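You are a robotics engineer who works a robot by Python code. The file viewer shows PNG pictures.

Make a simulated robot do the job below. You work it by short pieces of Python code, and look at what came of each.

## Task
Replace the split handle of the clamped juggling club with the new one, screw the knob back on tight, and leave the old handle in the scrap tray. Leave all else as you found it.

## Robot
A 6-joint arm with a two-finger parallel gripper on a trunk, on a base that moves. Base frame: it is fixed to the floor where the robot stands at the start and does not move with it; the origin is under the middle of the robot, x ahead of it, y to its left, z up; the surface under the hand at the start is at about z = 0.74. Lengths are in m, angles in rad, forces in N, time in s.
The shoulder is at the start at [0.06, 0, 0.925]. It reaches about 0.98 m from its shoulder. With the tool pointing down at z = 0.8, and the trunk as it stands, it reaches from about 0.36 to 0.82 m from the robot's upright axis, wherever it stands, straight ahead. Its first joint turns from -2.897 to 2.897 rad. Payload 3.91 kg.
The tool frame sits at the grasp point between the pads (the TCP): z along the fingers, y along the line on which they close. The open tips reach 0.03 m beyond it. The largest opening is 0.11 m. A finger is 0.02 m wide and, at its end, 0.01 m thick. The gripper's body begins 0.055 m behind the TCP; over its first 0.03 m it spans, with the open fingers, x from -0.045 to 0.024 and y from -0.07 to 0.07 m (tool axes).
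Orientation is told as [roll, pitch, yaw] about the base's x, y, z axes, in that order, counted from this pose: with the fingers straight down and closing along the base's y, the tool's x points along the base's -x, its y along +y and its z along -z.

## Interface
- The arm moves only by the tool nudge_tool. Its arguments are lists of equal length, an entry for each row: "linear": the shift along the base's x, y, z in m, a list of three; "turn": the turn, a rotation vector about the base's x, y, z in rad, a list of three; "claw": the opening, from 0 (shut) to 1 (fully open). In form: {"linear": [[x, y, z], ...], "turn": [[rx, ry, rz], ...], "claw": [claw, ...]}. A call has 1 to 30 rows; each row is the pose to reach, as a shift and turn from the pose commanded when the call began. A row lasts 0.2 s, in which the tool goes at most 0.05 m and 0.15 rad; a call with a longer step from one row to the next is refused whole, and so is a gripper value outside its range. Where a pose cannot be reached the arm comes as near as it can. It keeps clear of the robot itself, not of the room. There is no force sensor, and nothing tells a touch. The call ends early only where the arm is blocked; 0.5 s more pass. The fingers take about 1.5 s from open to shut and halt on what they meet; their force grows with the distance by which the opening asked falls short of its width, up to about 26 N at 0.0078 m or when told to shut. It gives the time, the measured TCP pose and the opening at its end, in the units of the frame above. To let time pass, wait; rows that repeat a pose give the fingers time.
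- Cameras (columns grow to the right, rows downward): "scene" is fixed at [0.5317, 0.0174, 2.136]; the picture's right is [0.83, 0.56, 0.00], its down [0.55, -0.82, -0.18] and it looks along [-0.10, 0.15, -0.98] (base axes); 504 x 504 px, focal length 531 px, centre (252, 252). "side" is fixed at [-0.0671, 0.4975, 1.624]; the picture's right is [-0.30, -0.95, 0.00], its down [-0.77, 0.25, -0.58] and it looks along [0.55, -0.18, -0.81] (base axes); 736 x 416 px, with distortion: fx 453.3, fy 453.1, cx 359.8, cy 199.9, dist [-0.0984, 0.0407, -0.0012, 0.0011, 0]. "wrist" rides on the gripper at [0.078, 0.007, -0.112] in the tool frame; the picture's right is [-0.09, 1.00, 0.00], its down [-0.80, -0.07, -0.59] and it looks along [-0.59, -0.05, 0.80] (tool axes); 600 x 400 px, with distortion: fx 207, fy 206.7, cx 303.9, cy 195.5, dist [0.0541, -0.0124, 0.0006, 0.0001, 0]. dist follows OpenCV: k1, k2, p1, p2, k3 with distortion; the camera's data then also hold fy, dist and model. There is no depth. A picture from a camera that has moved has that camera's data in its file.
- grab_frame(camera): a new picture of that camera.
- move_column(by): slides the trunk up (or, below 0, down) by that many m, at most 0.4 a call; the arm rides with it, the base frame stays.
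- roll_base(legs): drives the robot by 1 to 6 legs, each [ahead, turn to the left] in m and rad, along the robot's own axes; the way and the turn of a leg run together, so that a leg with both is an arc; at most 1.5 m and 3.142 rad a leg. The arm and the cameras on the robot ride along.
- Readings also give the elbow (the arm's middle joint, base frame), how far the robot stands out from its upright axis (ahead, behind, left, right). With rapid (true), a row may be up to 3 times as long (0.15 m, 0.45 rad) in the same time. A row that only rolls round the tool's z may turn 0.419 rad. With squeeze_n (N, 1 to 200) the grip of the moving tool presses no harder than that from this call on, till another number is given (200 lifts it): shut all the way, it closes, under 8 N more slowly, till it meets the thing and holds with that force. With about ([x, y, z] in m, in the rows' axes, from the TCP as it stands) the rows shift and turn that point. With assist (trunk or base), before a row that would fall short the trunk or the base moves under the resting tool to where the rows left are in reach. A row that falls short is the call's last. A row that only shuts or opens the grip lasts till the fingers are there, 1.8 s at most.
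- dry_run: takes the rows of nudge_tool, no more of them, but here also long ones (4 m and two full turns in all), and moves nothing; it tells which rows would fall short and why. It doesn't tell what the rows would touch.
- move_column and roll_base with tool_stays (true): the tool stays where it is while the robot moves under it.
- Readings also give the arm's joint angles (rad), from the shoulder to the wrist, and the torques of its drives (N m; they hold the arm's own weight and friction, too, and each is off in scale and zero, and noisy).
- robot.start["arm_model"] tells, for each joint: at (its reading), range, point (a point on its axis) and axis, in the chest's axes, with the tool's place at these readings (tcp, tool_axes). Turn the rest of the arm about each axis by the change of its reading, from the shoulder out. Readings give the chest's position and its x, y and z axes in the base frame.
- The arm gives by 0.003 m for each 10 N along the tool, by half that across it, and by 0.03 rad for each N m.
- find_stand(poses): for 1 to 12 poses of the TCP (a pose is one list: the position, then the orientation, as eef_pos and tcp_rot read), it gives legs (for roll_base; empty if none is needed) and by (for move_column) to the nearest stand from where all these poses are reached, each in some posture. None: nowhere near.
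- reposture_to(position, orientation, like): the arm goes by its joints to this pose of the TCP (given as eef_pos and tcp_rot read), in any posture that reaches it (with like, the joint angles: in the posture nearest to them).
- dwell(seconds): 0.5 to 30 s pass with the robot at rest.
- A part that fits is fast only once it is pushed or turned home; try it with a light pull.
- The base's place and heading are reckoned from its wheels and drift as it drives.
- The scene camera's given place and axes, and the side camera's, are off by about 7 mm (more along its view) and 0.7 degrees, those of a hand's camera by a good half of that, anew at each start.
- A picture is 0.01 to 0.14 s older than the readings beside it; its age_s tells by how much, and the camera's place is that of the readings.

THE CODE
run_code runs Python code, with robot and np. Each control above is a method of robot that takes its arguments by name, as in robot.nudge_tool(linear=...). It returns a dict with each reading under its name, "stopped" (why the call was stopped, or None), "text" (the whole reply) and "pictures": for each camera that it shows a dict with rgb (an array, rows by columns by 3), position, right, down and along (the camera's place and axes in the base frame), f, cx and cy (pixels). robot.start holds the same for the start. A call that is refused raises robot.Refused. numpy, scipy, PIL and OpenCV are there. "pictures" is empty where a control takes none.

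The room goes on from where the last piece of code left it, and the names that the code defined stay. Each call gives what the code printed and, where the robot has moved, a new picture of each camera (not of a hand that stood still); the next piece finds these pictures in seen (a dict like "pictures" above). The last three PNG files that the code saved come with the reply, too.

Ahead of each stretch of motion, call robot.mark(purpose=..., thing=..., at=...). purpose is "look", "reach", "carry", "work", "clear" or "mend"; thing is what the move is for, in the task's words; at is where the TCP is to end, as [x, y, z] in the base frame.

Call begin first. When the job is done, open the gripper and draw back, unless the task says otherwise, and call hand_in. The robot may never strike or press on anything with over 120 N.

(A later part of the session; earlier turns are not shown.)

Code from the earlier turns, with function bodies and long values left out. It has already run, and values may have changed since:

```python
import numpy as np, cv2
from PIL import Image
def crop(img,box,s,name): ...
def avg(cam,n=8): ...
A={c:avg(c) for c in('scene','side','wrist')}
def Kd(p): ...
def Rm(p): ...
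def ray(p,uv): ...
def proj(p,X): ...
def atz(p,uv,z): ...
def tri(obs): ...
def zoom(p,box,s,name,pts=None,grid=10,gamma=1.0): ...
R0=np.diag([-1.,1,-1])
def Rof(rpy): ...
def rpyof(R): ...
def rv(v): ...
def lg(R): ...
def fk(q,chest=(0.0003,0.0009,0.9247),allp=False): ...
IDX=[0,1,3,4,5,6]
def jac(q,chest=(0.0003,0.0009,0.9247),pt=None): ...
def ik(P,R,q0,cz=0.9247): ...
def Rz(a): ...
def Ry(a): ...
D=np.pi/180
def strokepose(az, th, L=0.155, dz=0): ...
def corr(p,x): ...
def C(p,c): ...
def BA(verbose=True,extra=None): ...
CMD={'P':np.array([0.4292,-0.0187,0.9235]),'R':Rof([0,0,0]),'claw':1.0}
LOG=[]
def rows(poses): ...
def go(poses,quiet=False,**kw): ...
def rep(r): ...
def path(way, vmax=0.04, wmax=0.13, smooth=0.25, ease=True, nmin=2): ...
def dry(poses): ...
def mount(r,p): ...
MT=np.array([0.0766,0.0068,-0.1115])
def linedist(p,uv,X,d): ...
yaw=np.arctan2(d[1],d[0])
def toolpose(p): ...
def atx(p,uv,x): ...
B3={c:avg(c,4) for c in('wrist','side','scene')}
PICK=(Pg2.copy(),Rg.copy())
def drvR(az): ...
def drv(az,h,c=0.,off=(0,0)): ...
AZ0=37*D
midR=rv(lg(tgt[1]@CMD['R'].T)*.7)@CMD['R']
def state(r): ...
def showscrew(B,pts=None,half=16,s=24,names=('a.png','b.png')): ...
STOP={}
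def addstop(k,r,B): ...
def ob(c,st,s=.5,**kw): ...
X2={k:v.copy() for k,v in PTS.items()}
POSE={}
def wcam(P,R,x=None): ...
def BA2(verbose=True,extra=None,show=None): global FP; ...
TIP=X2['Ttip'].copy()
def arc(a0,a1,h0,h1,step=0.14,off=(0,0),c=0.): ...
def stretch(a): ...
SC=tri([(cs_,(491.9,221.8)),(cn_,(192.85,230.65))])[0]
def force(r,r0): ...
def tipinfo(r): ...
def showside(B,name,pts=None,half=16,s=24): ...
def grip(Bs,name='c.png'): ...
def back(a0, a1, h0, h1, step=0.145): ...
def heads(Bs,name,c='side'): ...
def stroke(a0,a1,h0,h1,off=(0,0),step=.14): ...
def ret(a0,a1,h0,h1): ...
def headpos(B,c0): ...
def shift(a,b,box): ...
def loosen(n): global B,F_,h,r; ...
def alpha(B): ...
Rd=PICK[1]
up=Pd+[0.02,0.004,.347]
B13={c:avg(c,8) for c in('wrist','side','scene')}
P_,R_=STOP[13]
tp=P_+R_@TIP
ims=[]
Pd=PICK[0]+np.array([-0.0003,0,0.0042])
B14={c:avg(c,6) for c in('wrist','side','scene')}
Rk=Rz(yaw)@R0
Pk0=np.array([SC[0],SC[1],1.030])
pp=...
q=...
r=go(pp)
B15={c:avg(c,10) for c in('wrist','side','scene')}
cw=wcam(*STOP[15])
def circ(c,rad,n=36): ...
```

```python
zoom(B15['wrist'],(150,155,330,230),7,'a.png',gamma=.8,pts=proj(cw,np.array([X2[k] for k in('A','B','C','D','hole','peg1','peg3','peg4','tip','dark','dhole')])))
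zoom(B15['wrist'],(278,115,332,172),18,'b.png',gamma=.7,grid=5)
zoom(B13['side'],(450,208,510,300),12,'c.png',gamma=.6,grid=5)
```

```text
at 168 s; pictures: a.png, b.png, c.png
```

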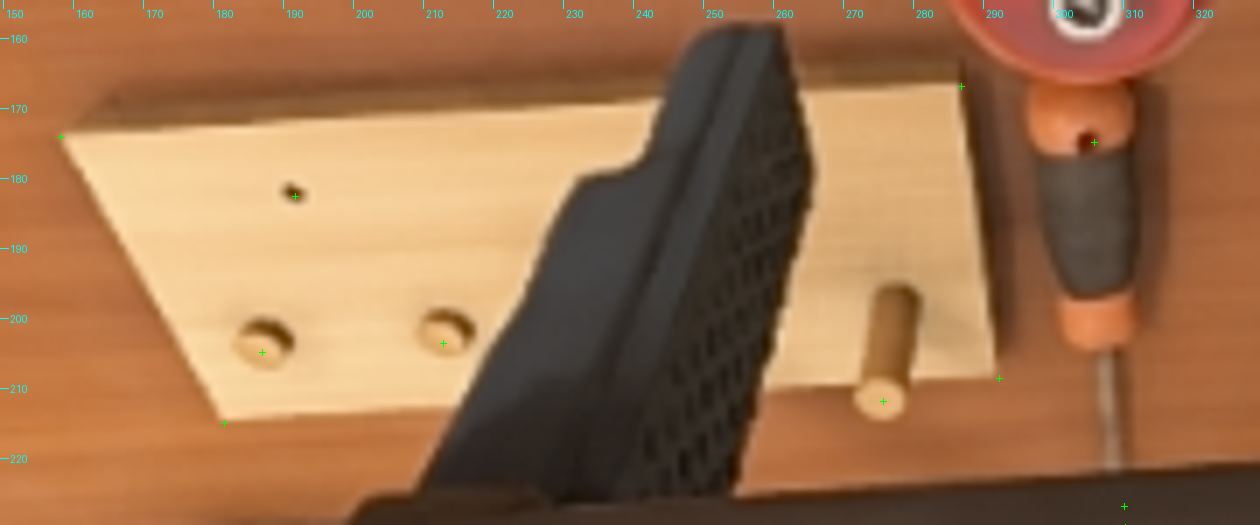

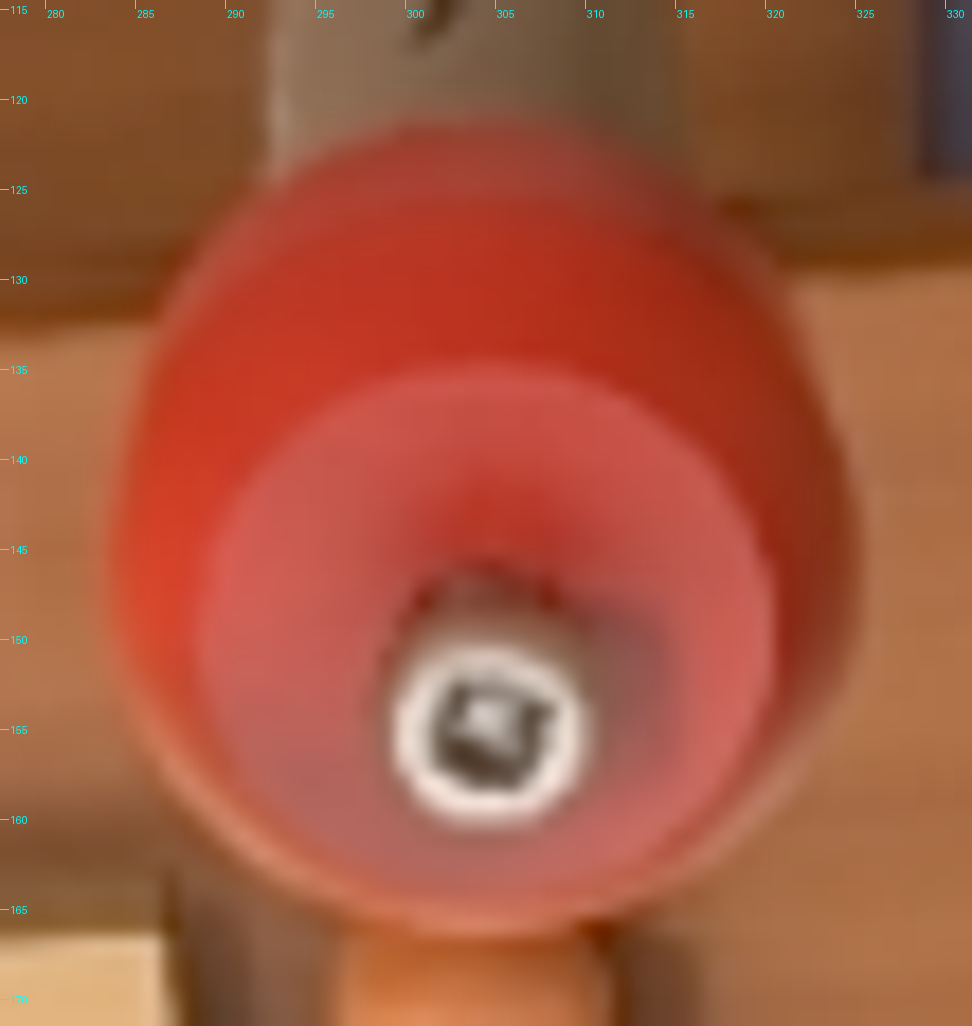

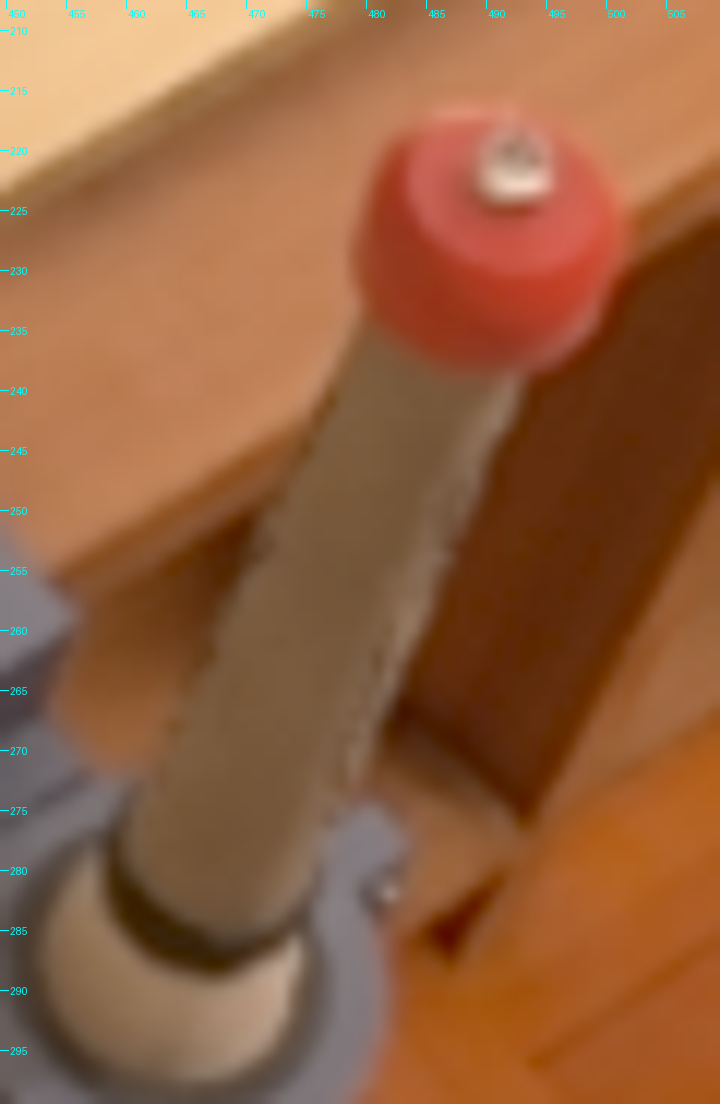

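```python
ob('wrist',15,A=(286.7,166.3),B=(291.7,208.3),C=(158,173.4),D=(181,214.6),hole=(191.2,182.1),peg1=(275.2,211.3),peg3=(212.5,202.7),peg4=(186.8,204.0),ktop=(304.5,150.2),head2=(304.6,155.4))
ob('side',0,ktop=(491.5,223.5),head2=(492.5,220.3));ob('scene',0,ktop=(193.1,231.2))
ob('side',7,Ttip=(493.1,219.5),Tdark=(494.5,215.3))
X2['ktop']=SC-[0,0,.004];X2['head2']=SC+[0,0,.005]
BA2(show=('Ttip','screw','ktop','head2','newtop','A','Af','peg3','peg4','hole'))
cw=wcam(*POSE[15]);cs_,cn_=C(A['side'],'side'),C(A['scene'],'scene')
KT=X2['ktop'].copy()
ez=np.array([0,0,1.])
def prof(p,uvs,X=KT):
    for uv in uvs: 
        s,rr=linedist(p,uv,X,ez);print(uv,'z %.4f r %.1f'%(X[2]+s,rr*1000))
prof(cw,[(288.3,150),(320.6,150),(283,146),(325.4,145),(286,134),(322,132),(299,155),(310.3,155),(292.3,122),(316,122),(293.3,100),(314,100)])
prof(cs_,[(478.7,228),(502,227),(479.5,234),(493.2,239),(460.3,276),(475,284)])
pts=np.r_[circ(KT,.0145),circ(KT-[0,0,.012],.0198),circ(KT-[0,0,.026],.0185)]
zoom(B15['wrist'],(278,115,332,172),18,'a.png',gamma=.7,grid=5,pts=proj(cw,pts))
zoom(B13['side'],(470,208,510,248),24,'b.png',gamma=.6,grid=5,pts=proj(cs_,pts))
for z in(.75,.755,.76,.765): print(z,proj(cs_,circ([KT[0],KT[1],z],.0155))[:,1].max(),proj(cw,circ([KT[0],KT[1],z],.0155))[:,1].min())
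```

```text
cost 27.27249088453376 194
{'scene': array([-0.0023, -0.0048,  0.0071,  0.0003,  0.0136,  0.0083]), 'side': array([ 0.0017, -0.    , -0.0128, -0.0024,  0.001 , -0.0031]), 'wrist': array([-0.0006,  0.0005, -0.0001,  0.004 , -0.0067, -0.0003])} [0.0096 0.0287 0.0006]
wrist sd [0.0002 0.0006 0.0007 0.0019 0.0015 0.0014]
[[-0.3 -0.1  0.3 -0.2 -0.1  0.3]
 [ 0.2 -0.   0.3 -0.  -0.2 -0.4]
 [-0.3 -0.1 -0.3  0.1  0.   0.4]
 [ 0.  -0.1 -0.1 -0.   0.1 -0.1]
 [ 0.2  0.3 -0.1  0.3 -0.1  0.1]
 [-0.3 -0.2 -0.1 -0.2  0.7 -0.6]
 [ 0.1 -0.1 -0.1  0.2 -0.1 -0.1]
 [-0.   0.  -0.  -0.   0.   0. ]
 [ 0.   0.  -0.   0.  -0.   0. ]
 [ 0.3  0.3  0.2  0.2 -0.5  0.7]]
A [0.3981 0.1402 0.7565] [0.6 0.4 1. ]
Af [0.3981 0.1402 0.74  ] [0.6 0.4 1.2]
Ttip [-0.1585  0.0007  0.0605] [0.8 0.6 0.8]
head2 [0.2608 0.1505 0.9807] [1.1 0.5 2. ]
hole [ 0.476  -0.0571  0.7563] [0.8 0.7 1. ]
ktop [0.2603 0.1504 0.9714] [0.8 0.5 1.5]
newtop [0.5024 0.0544 0.9479] [1.  0.8 1.7]
peg3 [ 0.5207 -0.0134  0.7647] [0.8 0.7 1. ]
peg4 [ 0.5358 -0.0714  0.764 ] [0.9 0.9 1.2]
screw [0.2604 0.1509 0.9746] [0.9 0.9 1.8]
(288.3, 150) z 0.9761 r 14.1
(320.6, 150) z 0.9770 r -13.8
(283, 146) z 0.9726 r 19.0
(325.4, 145) z 0.9715 r -18.6
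(286, 134) z 0.9432 r 18.3
(322, 132) z 0.9390 r -18.0
(299, 155) z 0.9813 r 4.7
(310.3, 155) z 0.9817 r -4.8
(292.3, 122) z 0.9004 r 13.7
(316, 122) z 0.9018 r -13.7
(293.3, 100) z 0.7982 r 16.4
(314, 100) z 0.7994 r -15.8
(478.7, 228) z 0.9446 r -17.5
(502, 227) z 0.9748 r 18.7
(479.5, 234) z 0.9274 r -12.2
(493.2, 239) z 0.9299 r 13.7
(460.3, 276) z 0.7514 r -16.0
(475, 284) z 0.7462 r 19.0
0.75 285.8555213322753 85.21467967515086
0.755 284.84950720774964 85.75746166165538
0.76 283.83469936699373 86.3127800390514
0.765 282.8109854312856 86.88107456156159
at 168 s; pictures: a.png, b.png
```

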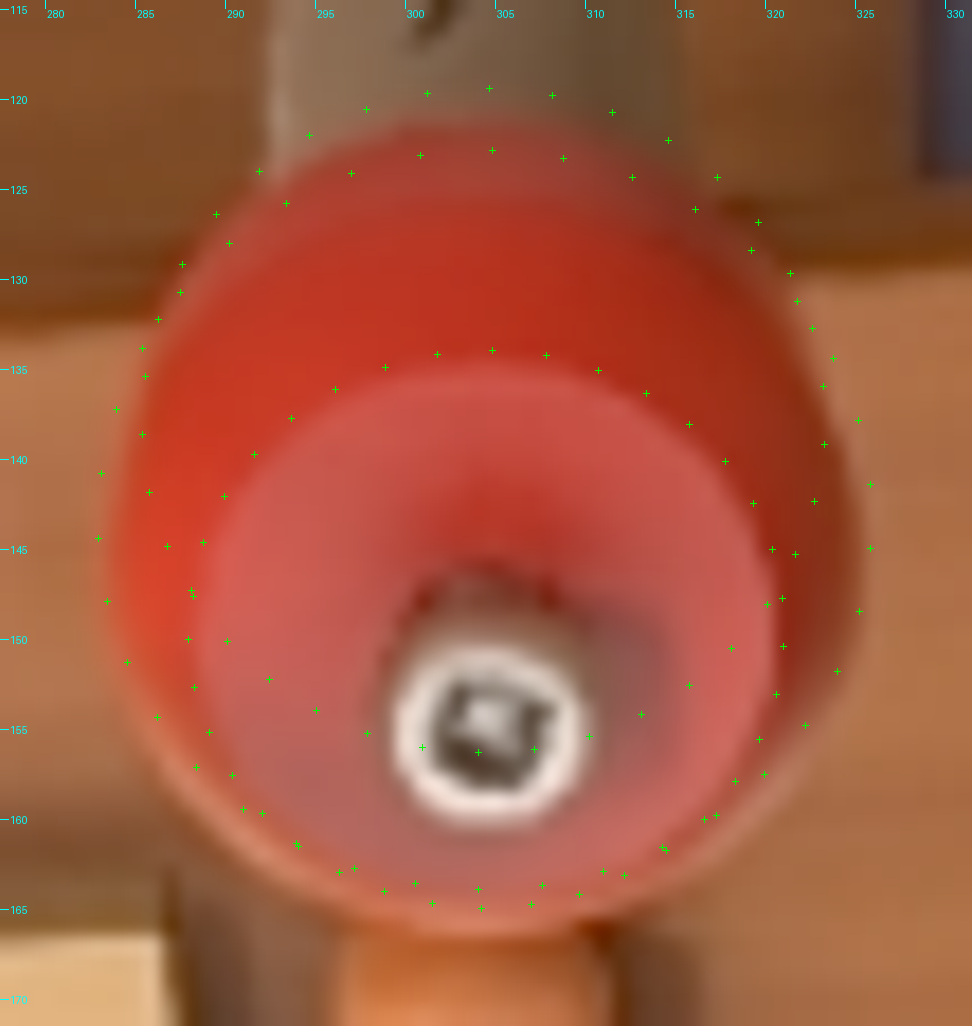

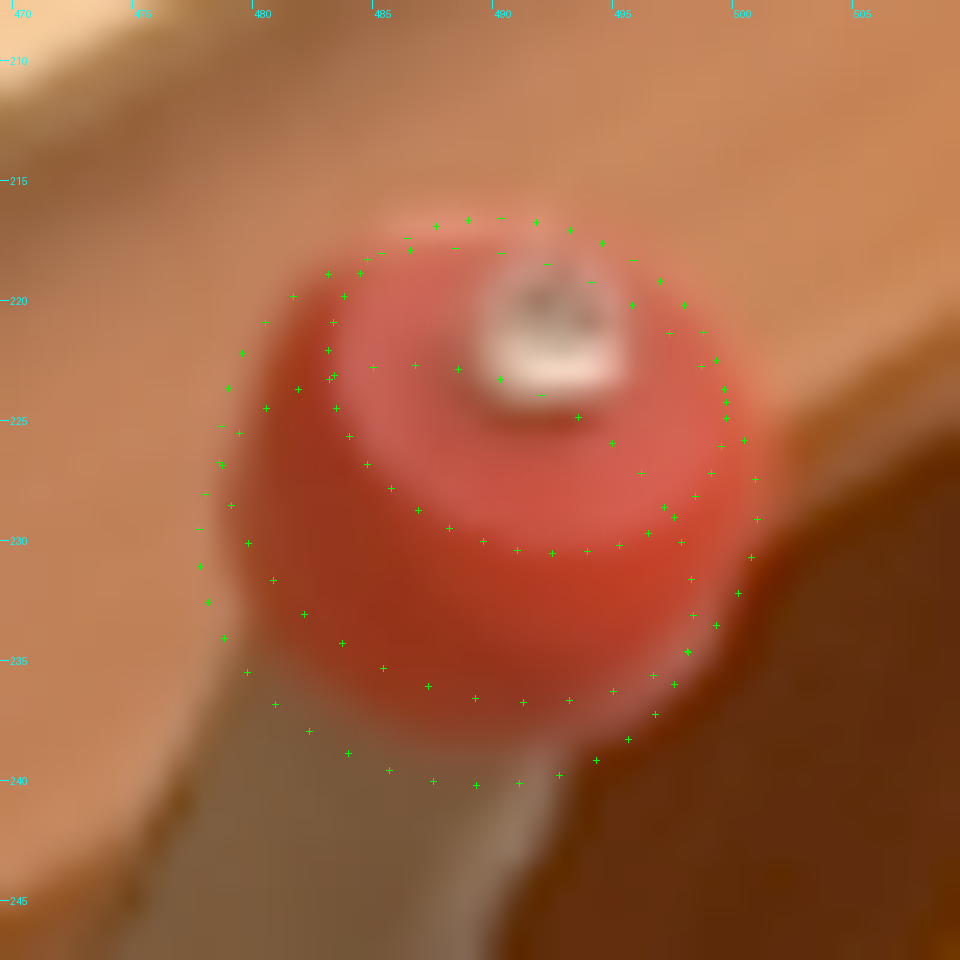

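```python
errs=np.array([np.array(rr['eef_pos'])-c['P'] for c,rr in LOG]);print('mean eef-cmd',np.median(errs,0))
Pk=np.array([0.2605,0.1512,0.9788])
r=go(path([(Pk,Rk,.45)],vmax=.025))
B16={c:avg(c,6) for c in('wrist',)};r16=r;addstop(16,r,B16)
r=go([(Pk,Rk,0.)]);r17=r
B17={c:avg(c,8) for c in('wrist','side')};addstop(17,r,B17)
robot.mark(purpose='work',thing='knob (pull off)',at=list(map(float,Pk+[0,0,.012])))
r=go([(Pk+[0,0,z],Rk,0.) for z in(.003,.006,.009,.012)]);r18=r
def forceT(r,r0):
    q=r['joint angles'];J=jac(q,r['chest position'])
    dt=(np.array(r['joint torques'])-r0['joint torques'])[IDX]
    w=1/np.array([.6,1.2,.6,.15,.15,.12])
    return -np.linalg.lstsq(J[:3].T*w[:,None],dt*w,rcond=None)[0]
print('force on tool',forceT(r18,r17))
B18={c:avg(c,8) for c in('wrist','side')};addstop(18,r,B18)
im=np.hstack([B['wrist']['rgb'][90:230,250:360] for B in(B16,B17,B18)]);zoom(im,(0,0,im.shape[1],im.shape[0]),4.5,'a.png',gamma=.6,grid=0)
```

```text
mean eef-cmd [-0.0004 -0.0009  0.0005]
t 169.8 pos [0.2592, 0.1512, 0.979] err mm [-1.3  0.   0.2] rot err [-0.0015  0.0017  0.001 ] w 0.0494 
  q [-0.646, -0.337, 0.0, 2.374, 0.0, 1.107, 0.37] tau [0.19, -2.95, 0.08, -8.42, -0.02, -0.07, -0.12] chest [-0.0001, 0.0001, 0.9251]
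t 170.5 pos [0.2592, 0.1509, 0.9789] err mm [-1.3 -0.3  0.1] rot err [-0.0015  0.0017  0.001 ] w 0.037 
  q [-0.646, -0.337, 0.0, 2.374, -0.002, 1.107, 0.372] tau [-0.06, -3.06, 0.08, -8.84, 0.23, -0.07, -0.1] chest [-0.0001, 0.0, 0.9252]
t 171.8 pos [0.2596, 0.1499, 0.9924] err mm [-0.9 -1.3  1.6] rot err [-0.0015  0.0017  0.001 ] w 0.037 
  q [-0.644, -0.351, 0.0, 2.347, 0.0, 1.147, 0.368] tau [-0.08, -3.84, 0.16, -9.01, -0.11, 0.09, -0.07] chest [-0.0001, 0.0001, 0.9251]
force on tool [-0.3221  1.793  -1.4204]
at 172 s; pictures: scene, wrist, side, a.png
```

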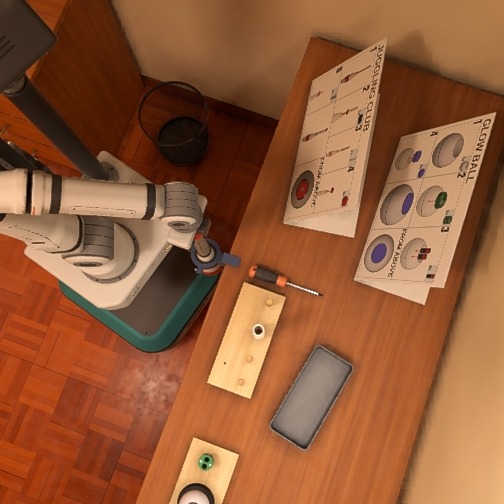

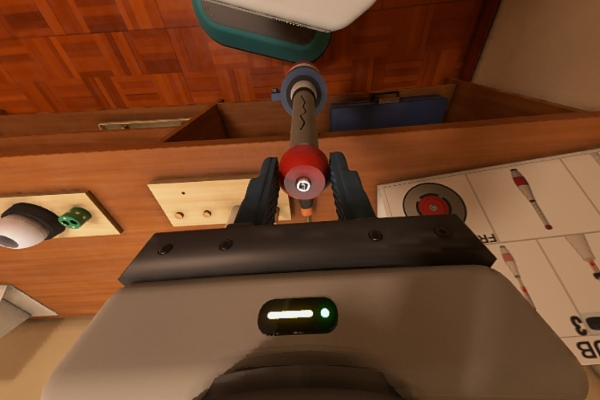

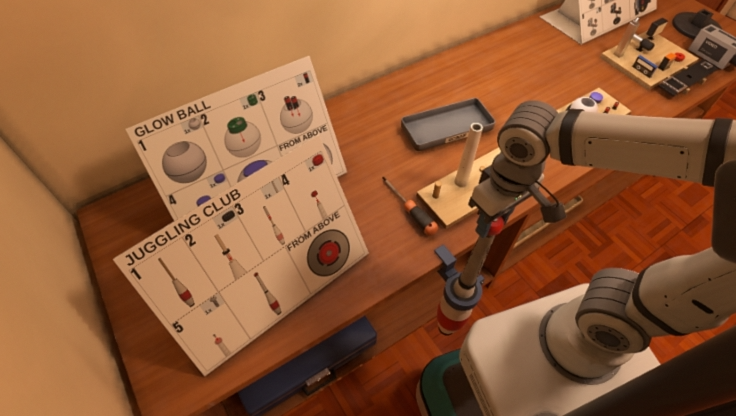

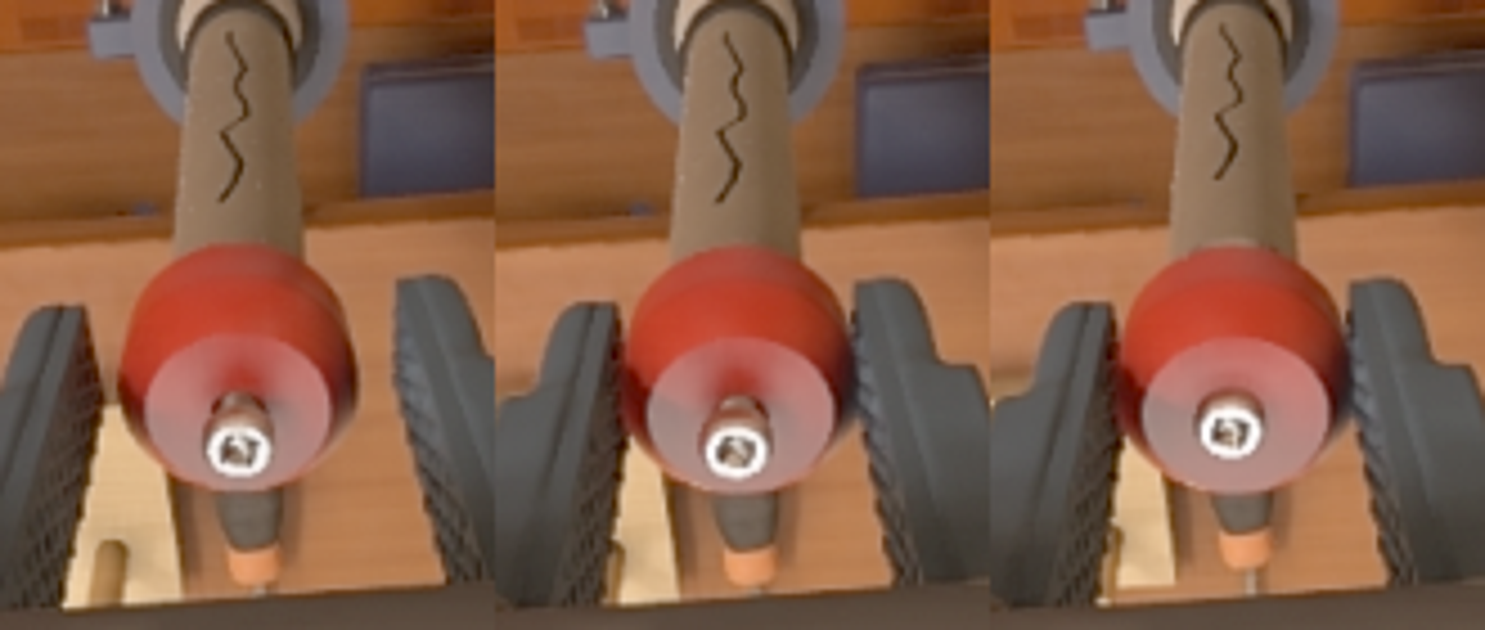

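```python
PKN=np.array([0.489,-0.073,0.7892])
robot.mark(purpose='carry',thing='knob with its screw to the board',at=list(map(float,PKN)))
pp=path([(Pk+[0,0,.05],Rk,0),(np.array([.33,.07,1.03]),Rk,0),(np.array([.44,-.05,.96]),Rk,0),(PKN+[-.005,0,.08],Rk,0),(PKN+[0,0,.02],Rk,0)],vmax=.04)
r=go(pp);r19=r
B19={c:avg(c,10) for c in('wrist','side','scene')};addstop(19,r,B19)
zoom(B19['wrist'],(200,60,420,240),5,'a.png',gamma=.8)
zoom(B19['side'],(470,208,510,248),20,'b.png',gamma=.6,grid=5,pts=proj(cs_,np.array([[KT[0],KT[1],z] for z in(.9465,.955,.96)])))
zoom(B19['scene'],(178,218,218,258),20,'c.png',gamma=.6,grid=5,pts=proj(cn_,np.array([[KT[0],KT[1],z] for z in(.9465,.955,.96)])))
```

```text
t 175.1 pos [0.4878, -0.0742, 0.8081] err mm [-1.2 -1.2 -1.1] rot err [-0.0015  0.0017  0.001 ] w 0.037 
  q [0.171, 0.374, 0.0, 2.119, -0.003, 0.651, -0.443] tau [0.65, -18.32, 0.13, -6.32, -0.01, -0.05, -0.17] chest [0.0, 0.0001, 0.9252]
at 175 s; pictures: scene, wrist, side, a.png, b.png, c.png
```

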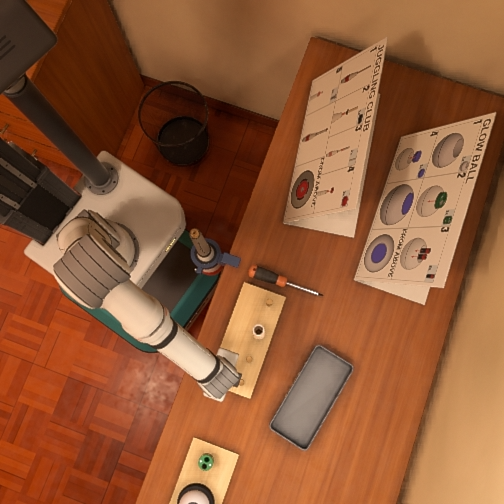

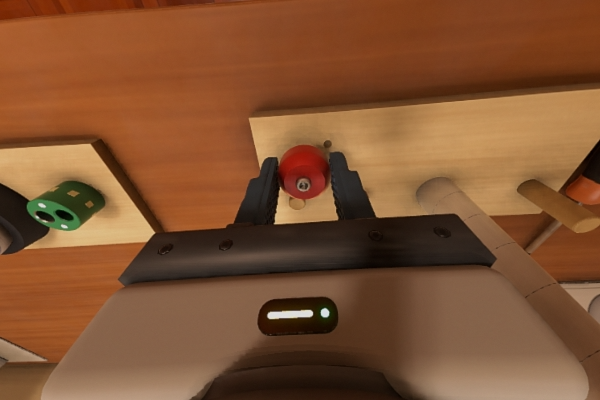

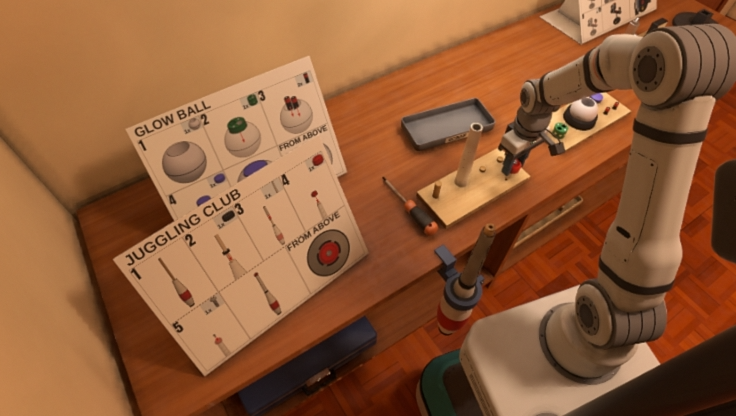

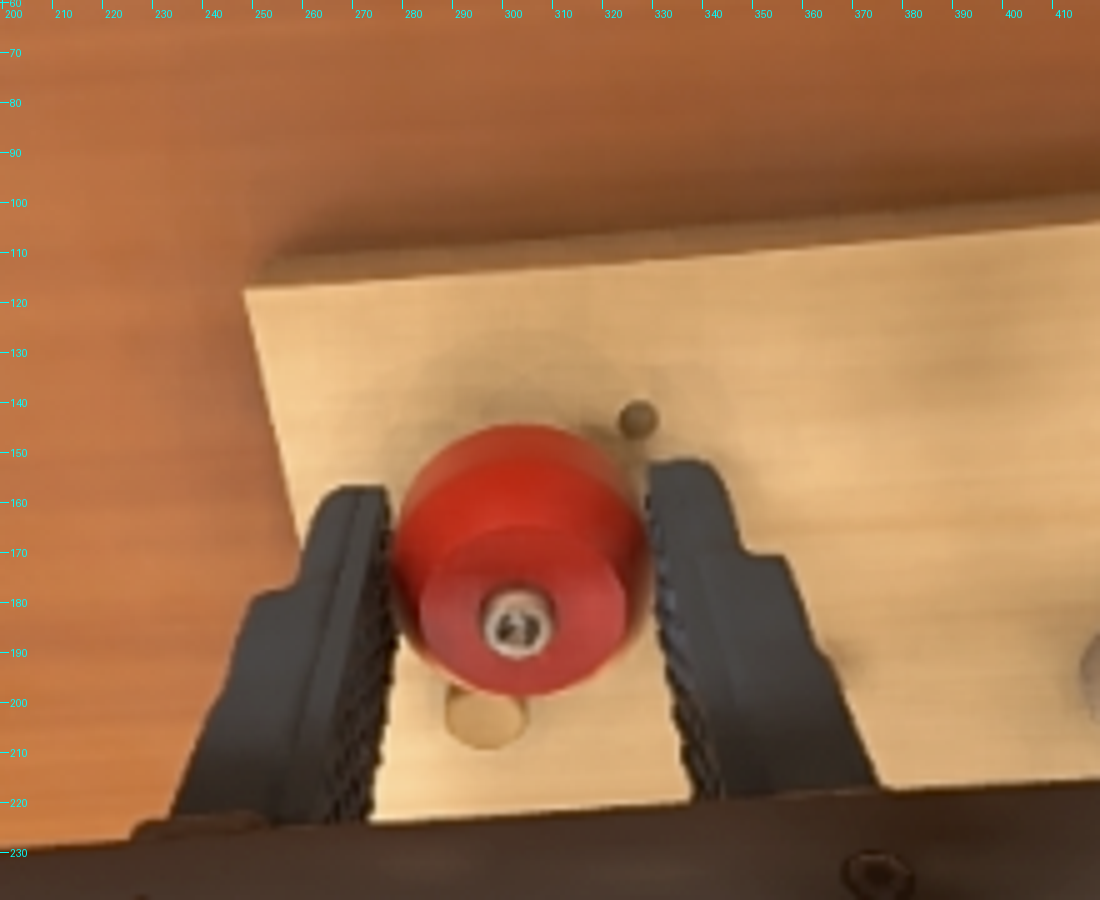

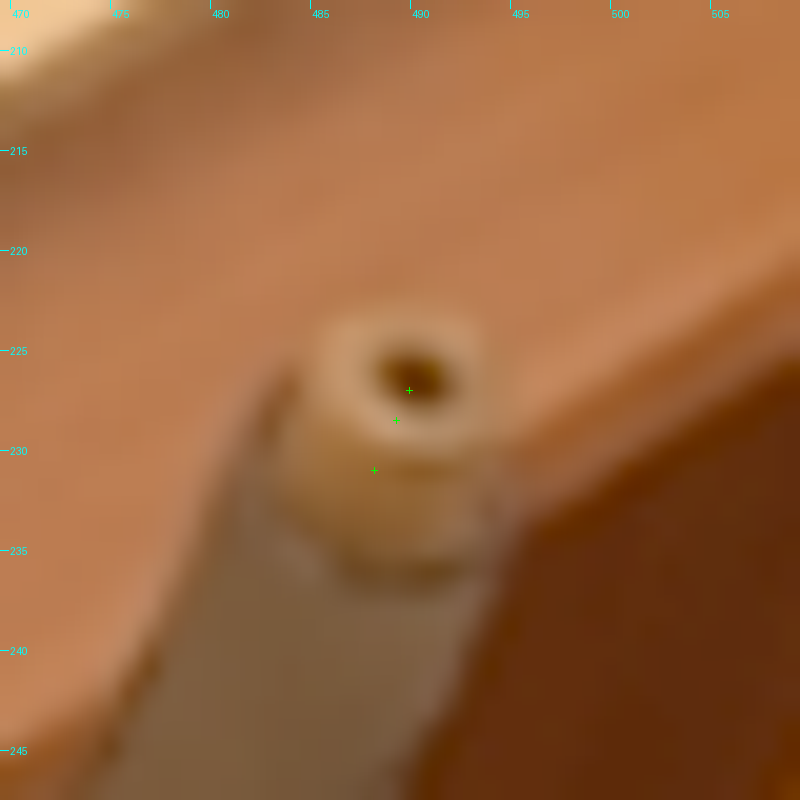

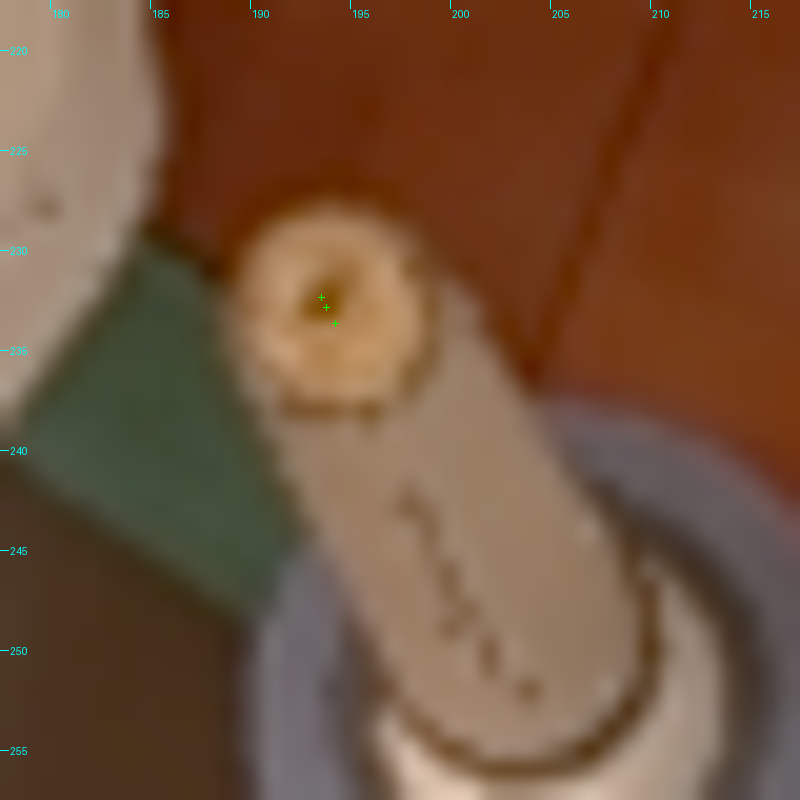

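```python
r=go([(PKN+[0,0,z],Rk,0.) for z in(.012,.005,.001,-.0005)]);r20=r;print('force',forceT(r20,r19))
B20={c:avg(c,6) for c in('wrist',)};addstop(20,r,B20)
zoom(np.hstack([B['wrist']['rgb'][90:230,250:360] for B in(B19,B20)]),(0,0,220,140),5,'a.png',gamma=.7,grid=0)
```

```text
t 176.0 pos [0.489, -0.0743, 0.7898] err mm [ 0.  -1.3  1.1] rot err [-0.0015  0.0017  0.001 ] w 0.037 
  q [0.169, 0.41, 0.0, 2.128, -0.003, 0.606, -0.443] tau [0.09, -15.5, 0.28, -5.35, 0.19, -0.26, -0.15] chest [-0.0003, 0.0, 0.9253]
force [-1.2896 -1.3118  6.4532]
at 176 s; pictures: scene, wrist, side, a.png
```

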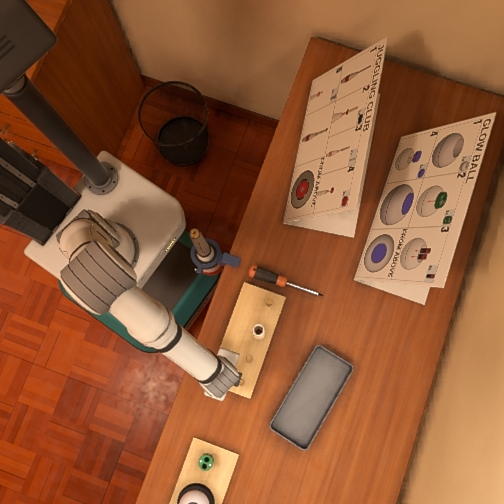

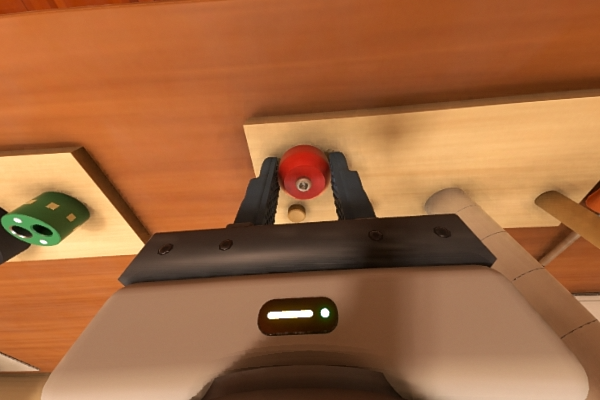

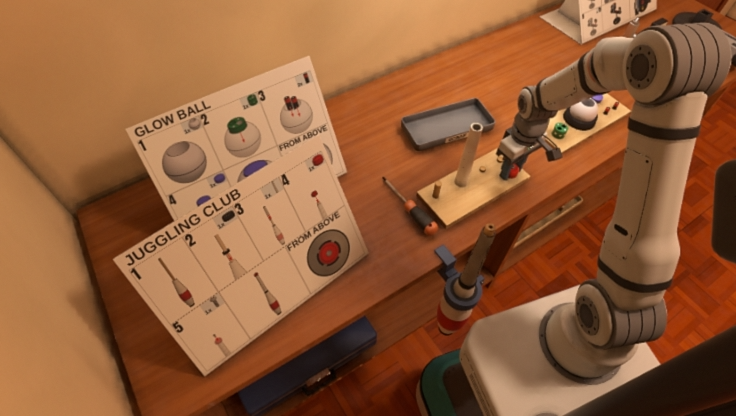

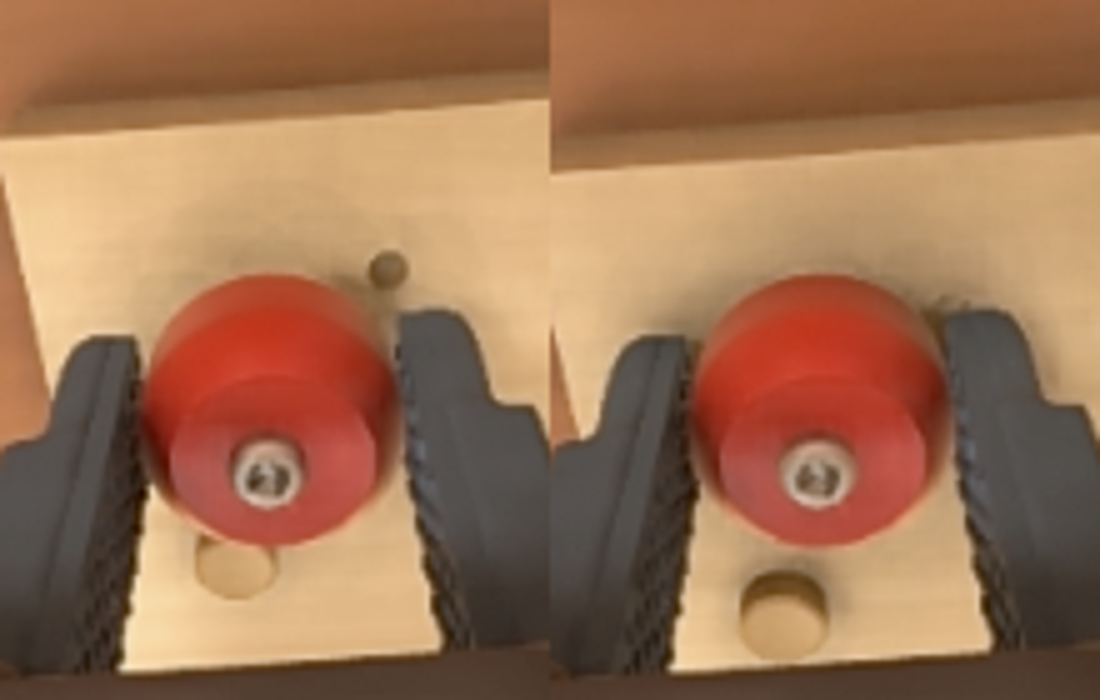

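```python
robot.mark(purpose='clear',thing='knob',at=list(map(float,PKN+[0,0,.05])))
r=go([(PKN+[0,0,-.0005],Rk,.47)])
B21={c:avg(c,6) for c in('wrist',)};r21=r;addstop(21,r,B21)
# simple clearance check
def boxpts(x0,x1,y0,y1,z0,z1,n=5): return np.array([(x,y,z) for x in np.linspace(x0,x1,n) for y in np.linspace(y0,y1,2*n) for z in np.linspace(z0,z1,n)])
BODY=np.r_[boxpts(-.047,.028,-.072,.072,-.13,-.055),boxpts(.06,.108,-.012,.026,-.15,-.10,3)]
def robotpts(P,R,c,q,cz):
    w=c*.055
    f=np.r_[boxpts(-.01,.01,w,w+.013,-.055,.03,3),boxpts(-.01,.01,-w-.013,-w,-.055,.03,3)]
    _,_,pts,_=fk(q,(0,0,cz),True)
    caps=[(P+np.r_[BODY,f]@R.T,0.)]
    caps.append((np.linspace(P-R[:,2]*.13,pts[5],5),.05));caps.append((np.linspace(pts[5],pts[4],8),.05));caps.append((np.linspace(pts[4],pts[3],5),.06))
    return caps
OBST={'new':(X2['newtop'][:2],.74,.948,.016),'club':(KT[:2],.74,.962,.016),'peg1':(X2['peg1'][:2],.74,.806,.008),'knob':(PKN[:2],.74,.786,.02)}
def check(pp,q,cz=.925,skip=(),verbose=False):
    q=np.array(q);best={};mm=9
    for i,(P,R,c) in enumerate(pp):
        q,e,m=ik(P,R,q,cz);mm=min(mm,m)
        if verbose: print(i,P,q.round(2),round(m,2))
        for X,rad in robotpts(P,R,c,q,cz):
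            for k,(xy,z0,z1,ro) in OBST.items():
                if k in skip: continue
                dd=np.hypot(np.maximum(np.linalg.norm(X[:,:2]-xy,axis=1)-ro,0),np.maximum(X[:,2]-z1,0)).min()-rad
                if dd<best.get(k,(9,))[0]: best[k]=(round(float(dd),3),i)
            dd=X[:,2].min()-rad-.74
            if dd<best.get('table',(9,))[0]: best['table']=(round(float(dd),3),i)
    print('rows',len(pp),'joint margin',round(mm,2),best);return q
AZH=-50*D
Rh=Rz(AZH)@Ry(np.pi/2)@R0
AXC=np.array([0.2606,0.1512])   # club axis in command coordinates
Ph=np.r_[AXC,.885]-Rh[:,2]*.016
mid1=rv(lg(Rh@Rk.T)*.25)@Rk;mid2=rv(lg(Rh@Rk.T)*.8)@Rk
pp=path([(PKN+[0,0,.04],Rk,.47),(np.array([.45,-.09,.875]),mid1,.47),(np.array([.355,.02,.885]),mid2,.47),(Ph-Rh[:,2]*.055,Rh,.47)])
check(pp,r['joint angles'],verbose=True);dry(pp)
zoom(A['scene'],(260,335,365,460),8,'a.png',gamma=.8);zoom(B13['side'] if 0 else A['side'],(395,92,500,155),10,'b.png',gamma=.8)
```

```text
t 176.7 pos [0.4888, -0.0749, 0.7886] err mm [-0.2 -1.9 -0.1] rot err [-0.0015  0.0017  0.002 ] w 0.0511 
  q [0.171, 0.412, 0.0, 2.129, -0.003, 0.6, -0.445] tau [0.11, -18.7, 0.28, -6.35, -0.12, 0.1, -0.09] chest [0.0, 0.0001, 0.9251]
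0 [ 0.489 -0.073  0.802] [ 0.17  0.38  0.    2.12 -0.    0.64 -0.44] 0.44
1 [ 0.4855 -0.0745  0.8218] [ 0.18  0.35  0.    2.1   0.01  0.73 -0.44] 0.47
2 [ 0.4783 -0.0777  0.8416] [ 0.19  0.34  0.    2.05  0.02  0.86 -0.42] 0.51
3 [ 0.468  -0.0821  0.8538] [ 0.22  0.35  0.    2.01  0.04  1.01 -0.39] 0.56
4 [ 0.4577 -0.0856  0.8653] [ 0.24  0.36  0.    1.97  0.05  1.14 -0.36] 0.6
5 [ 0.4469 -0.0829  0.873 ] [ 0.25  0.38  0.    1.94  0.08  1.26 -0.32] 0.63
6 [ 0.4357 -0.0735  0.8765] [ 0.25  0.4   0.    1.93  0.11  1.35 -0.27] 0.64
7 [ 0.4243 -0.0603  0.8777] [ 0.25  0.42  0.    1.93  0.14  1.43 -0.22] 0.58
8 [ 0.4129 -0.047   0.8789] [ 0.24  0.45  0.    1.93  0.19  1.5  -0.17] 0.51
9 [ 0.4015 -0.0338  0.8801] [ 0.24  0.47  0.    1.95  0.23  1.56 -0.12] 0.44
10 [ 0.3901 -0.0206  0.8813] [ 0.24  0.49  0.    1.97  0.29  1.62 -0.07] 0.39
11 [ 0.3787 -0.0074  0.8825] [ 0.24  0.51  0.    2.    0.34  1.67 -0.02] 0.34
12 [0.3672 0.0058 0.8837] [0.24 0.53 0.   2.03 0.4  1.71 0.03] 0.3
13 [0.3545 0.0225 0.8846] [0.24 0.55 0.   2.08 0.46 1.74 0.07] 0.27
14 [0.34   0.0438 0.885 ] [0.22 0.56 0.   2.14 0.54 1.75 0.11] 0.26
15 [0.324  0.0689 0.885 ] [0.19 0.57 0.   2.22 0.62 1.76 0.14] 0.25
16 [0.3119 0.0879 0.885 ] [0.17 0.59 0.   2.27 0.69 1.76 0.16] 0.25
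17 [0.3062 0.0968 0.885 ] [0.16 0.6  0.   2.3  0.73 1.76 0.16] 0.25
rows 18 joint margin 0.25 {'new': (0.025, 11), 'club': (0.032, 17), 'peg1': (0.084, 17), 'knob': (0.006, 0), 'table': (0.032, 0)}
every row is in reach
at 177 s; pictures: scene, wrist, side, a.png, b.png
```

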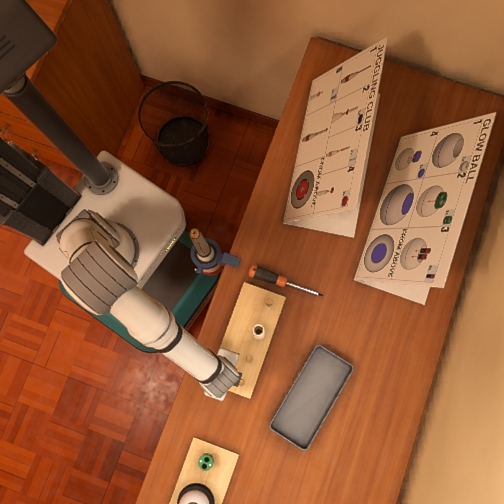

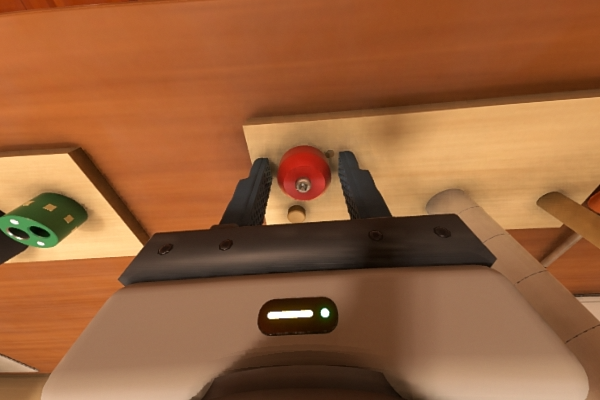

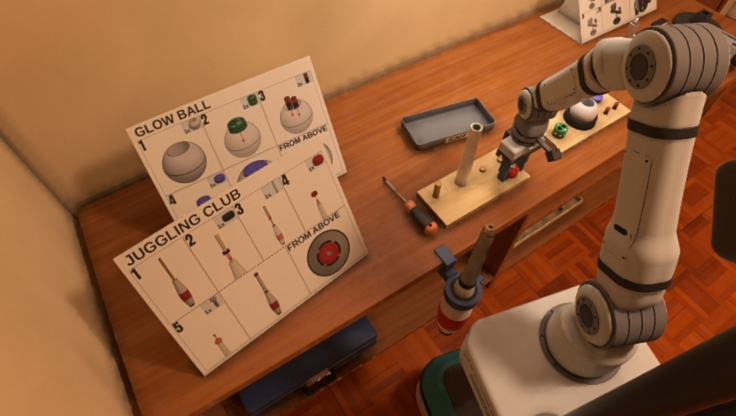

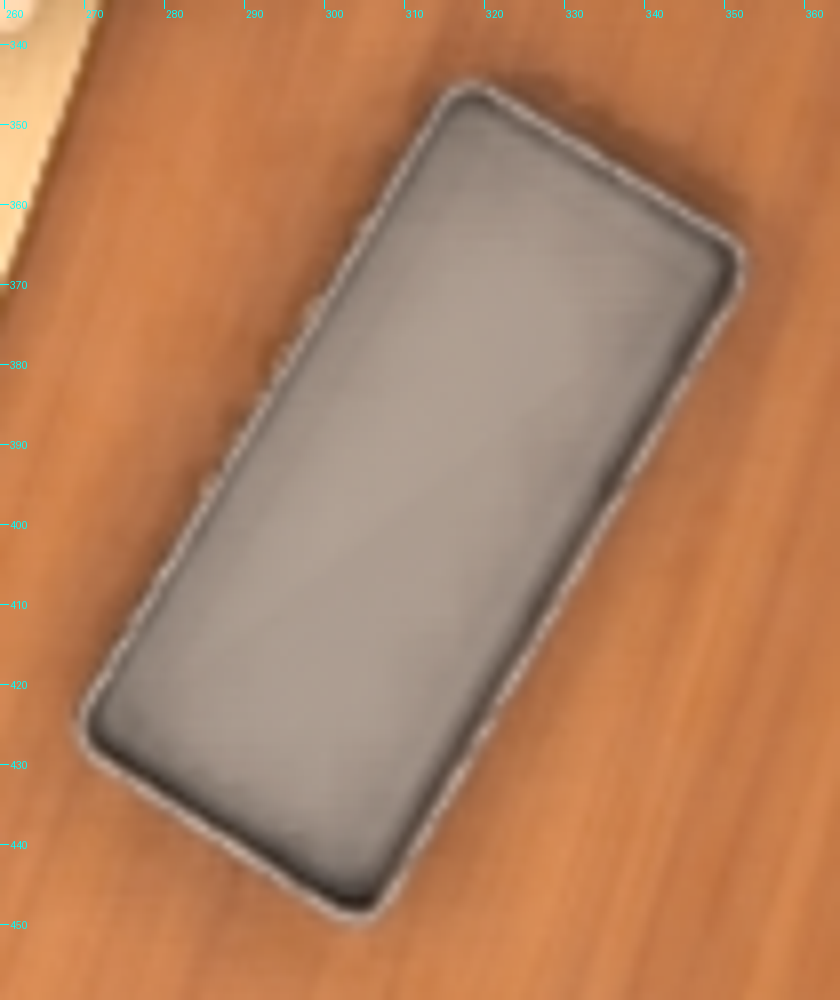

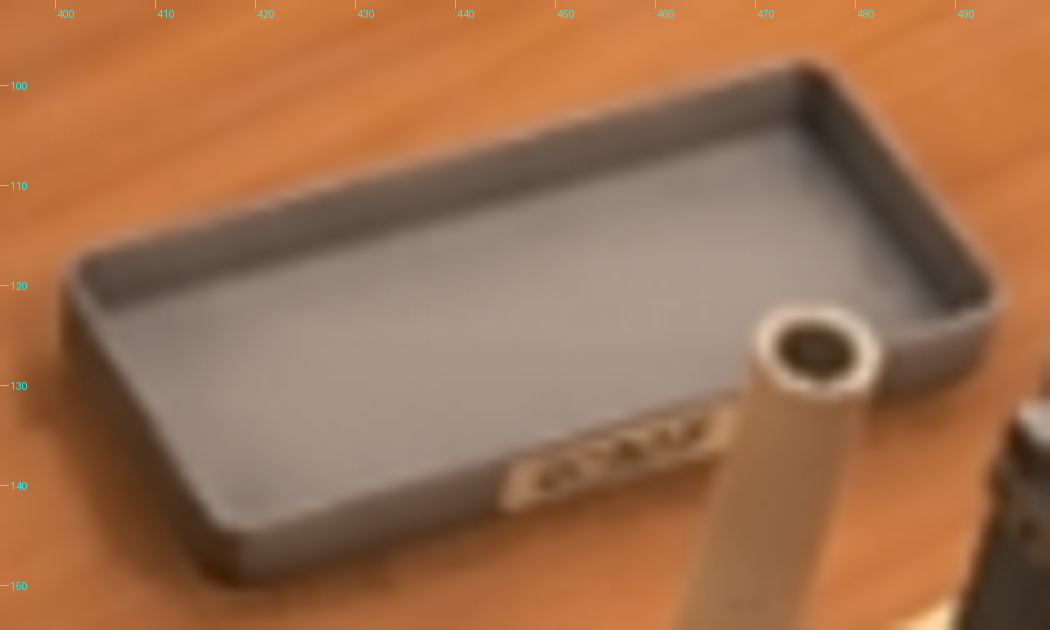

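```python
TR=[tri([(cn_,a),(cs_,b)]) for a,b in(((317.3,343.3),(416.2,145.3)),((353.8,366.5),(399.8,117.3)),((305.3,451.3),(475.7,96.6)),((268,426.7),(495.5,121.8)))]
for t in TR: print(t)
pp=path([(PKN+[0,0,.04],Rk,.47),(np.array([.435,-.10,.875]),mid1,.47),(np.array([.342,.015,.885]),mid2,.47),(Ph-Rh[:,2]*.06,Rh,.47),(Ph,Rh,.42)])
check(pp,r['joint angles'])
robot.mark(purpose='reach',thing='old split handle',at=list(map(float,Ph)))
r=go(pp);r22=r
B22={c:avg(c,8) for c in('wrist','side','scene')};addstop(22,r,B22)
cw=wcam(*STOP[22])
zoom(B22['wrist'],(230,20,380,230),5,'a.png',gamma=.7,pts=proj(cw,np.array([[KT[0],KT[1],z] for z in(.885,.9465,.961)])))
```

```text
(array([0.6421, 0.1161, 0.765 ]), [0.00018992156858575087, 0.000189921568585715])
(array([0.7488, 0.1204, 0.7677]), [0.0008592938360968431, 0.000859293836096692])
(array([ 0.7611, -0.1164,  0.7683]), [0.001555574341468154, 0.0015555743414683283])
(array([ 0.6534, -0.1212,  0.7685]), [0.0006463981768087347, 0.0006463981768085831])
rows 19 joint margin 0.15 {'new': (0.031, 0), 'club': (0.007, 17), 'peg1': (0.084, 17), 'knob': (0.006, 0), 'table': (0.032, 0)}
t 180.9 pos [0.2711, 0.1387, 0.8865] err mm [ 0.2 -0.2  1.5] rot err [-0.0018 -0.0003 -0.0003] w 0.046 
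  q [0.058, 0.562, 0.0, 2.417, 0.824, 1.681, 0.12] tau [0.9, -17.08, 0.21, -2.25, 0.03, 0.98, -0.08] chest [-0.0001, 0.0001, 0.9252]
at 181 s; pictures: scene, wrist, side, a.png
```

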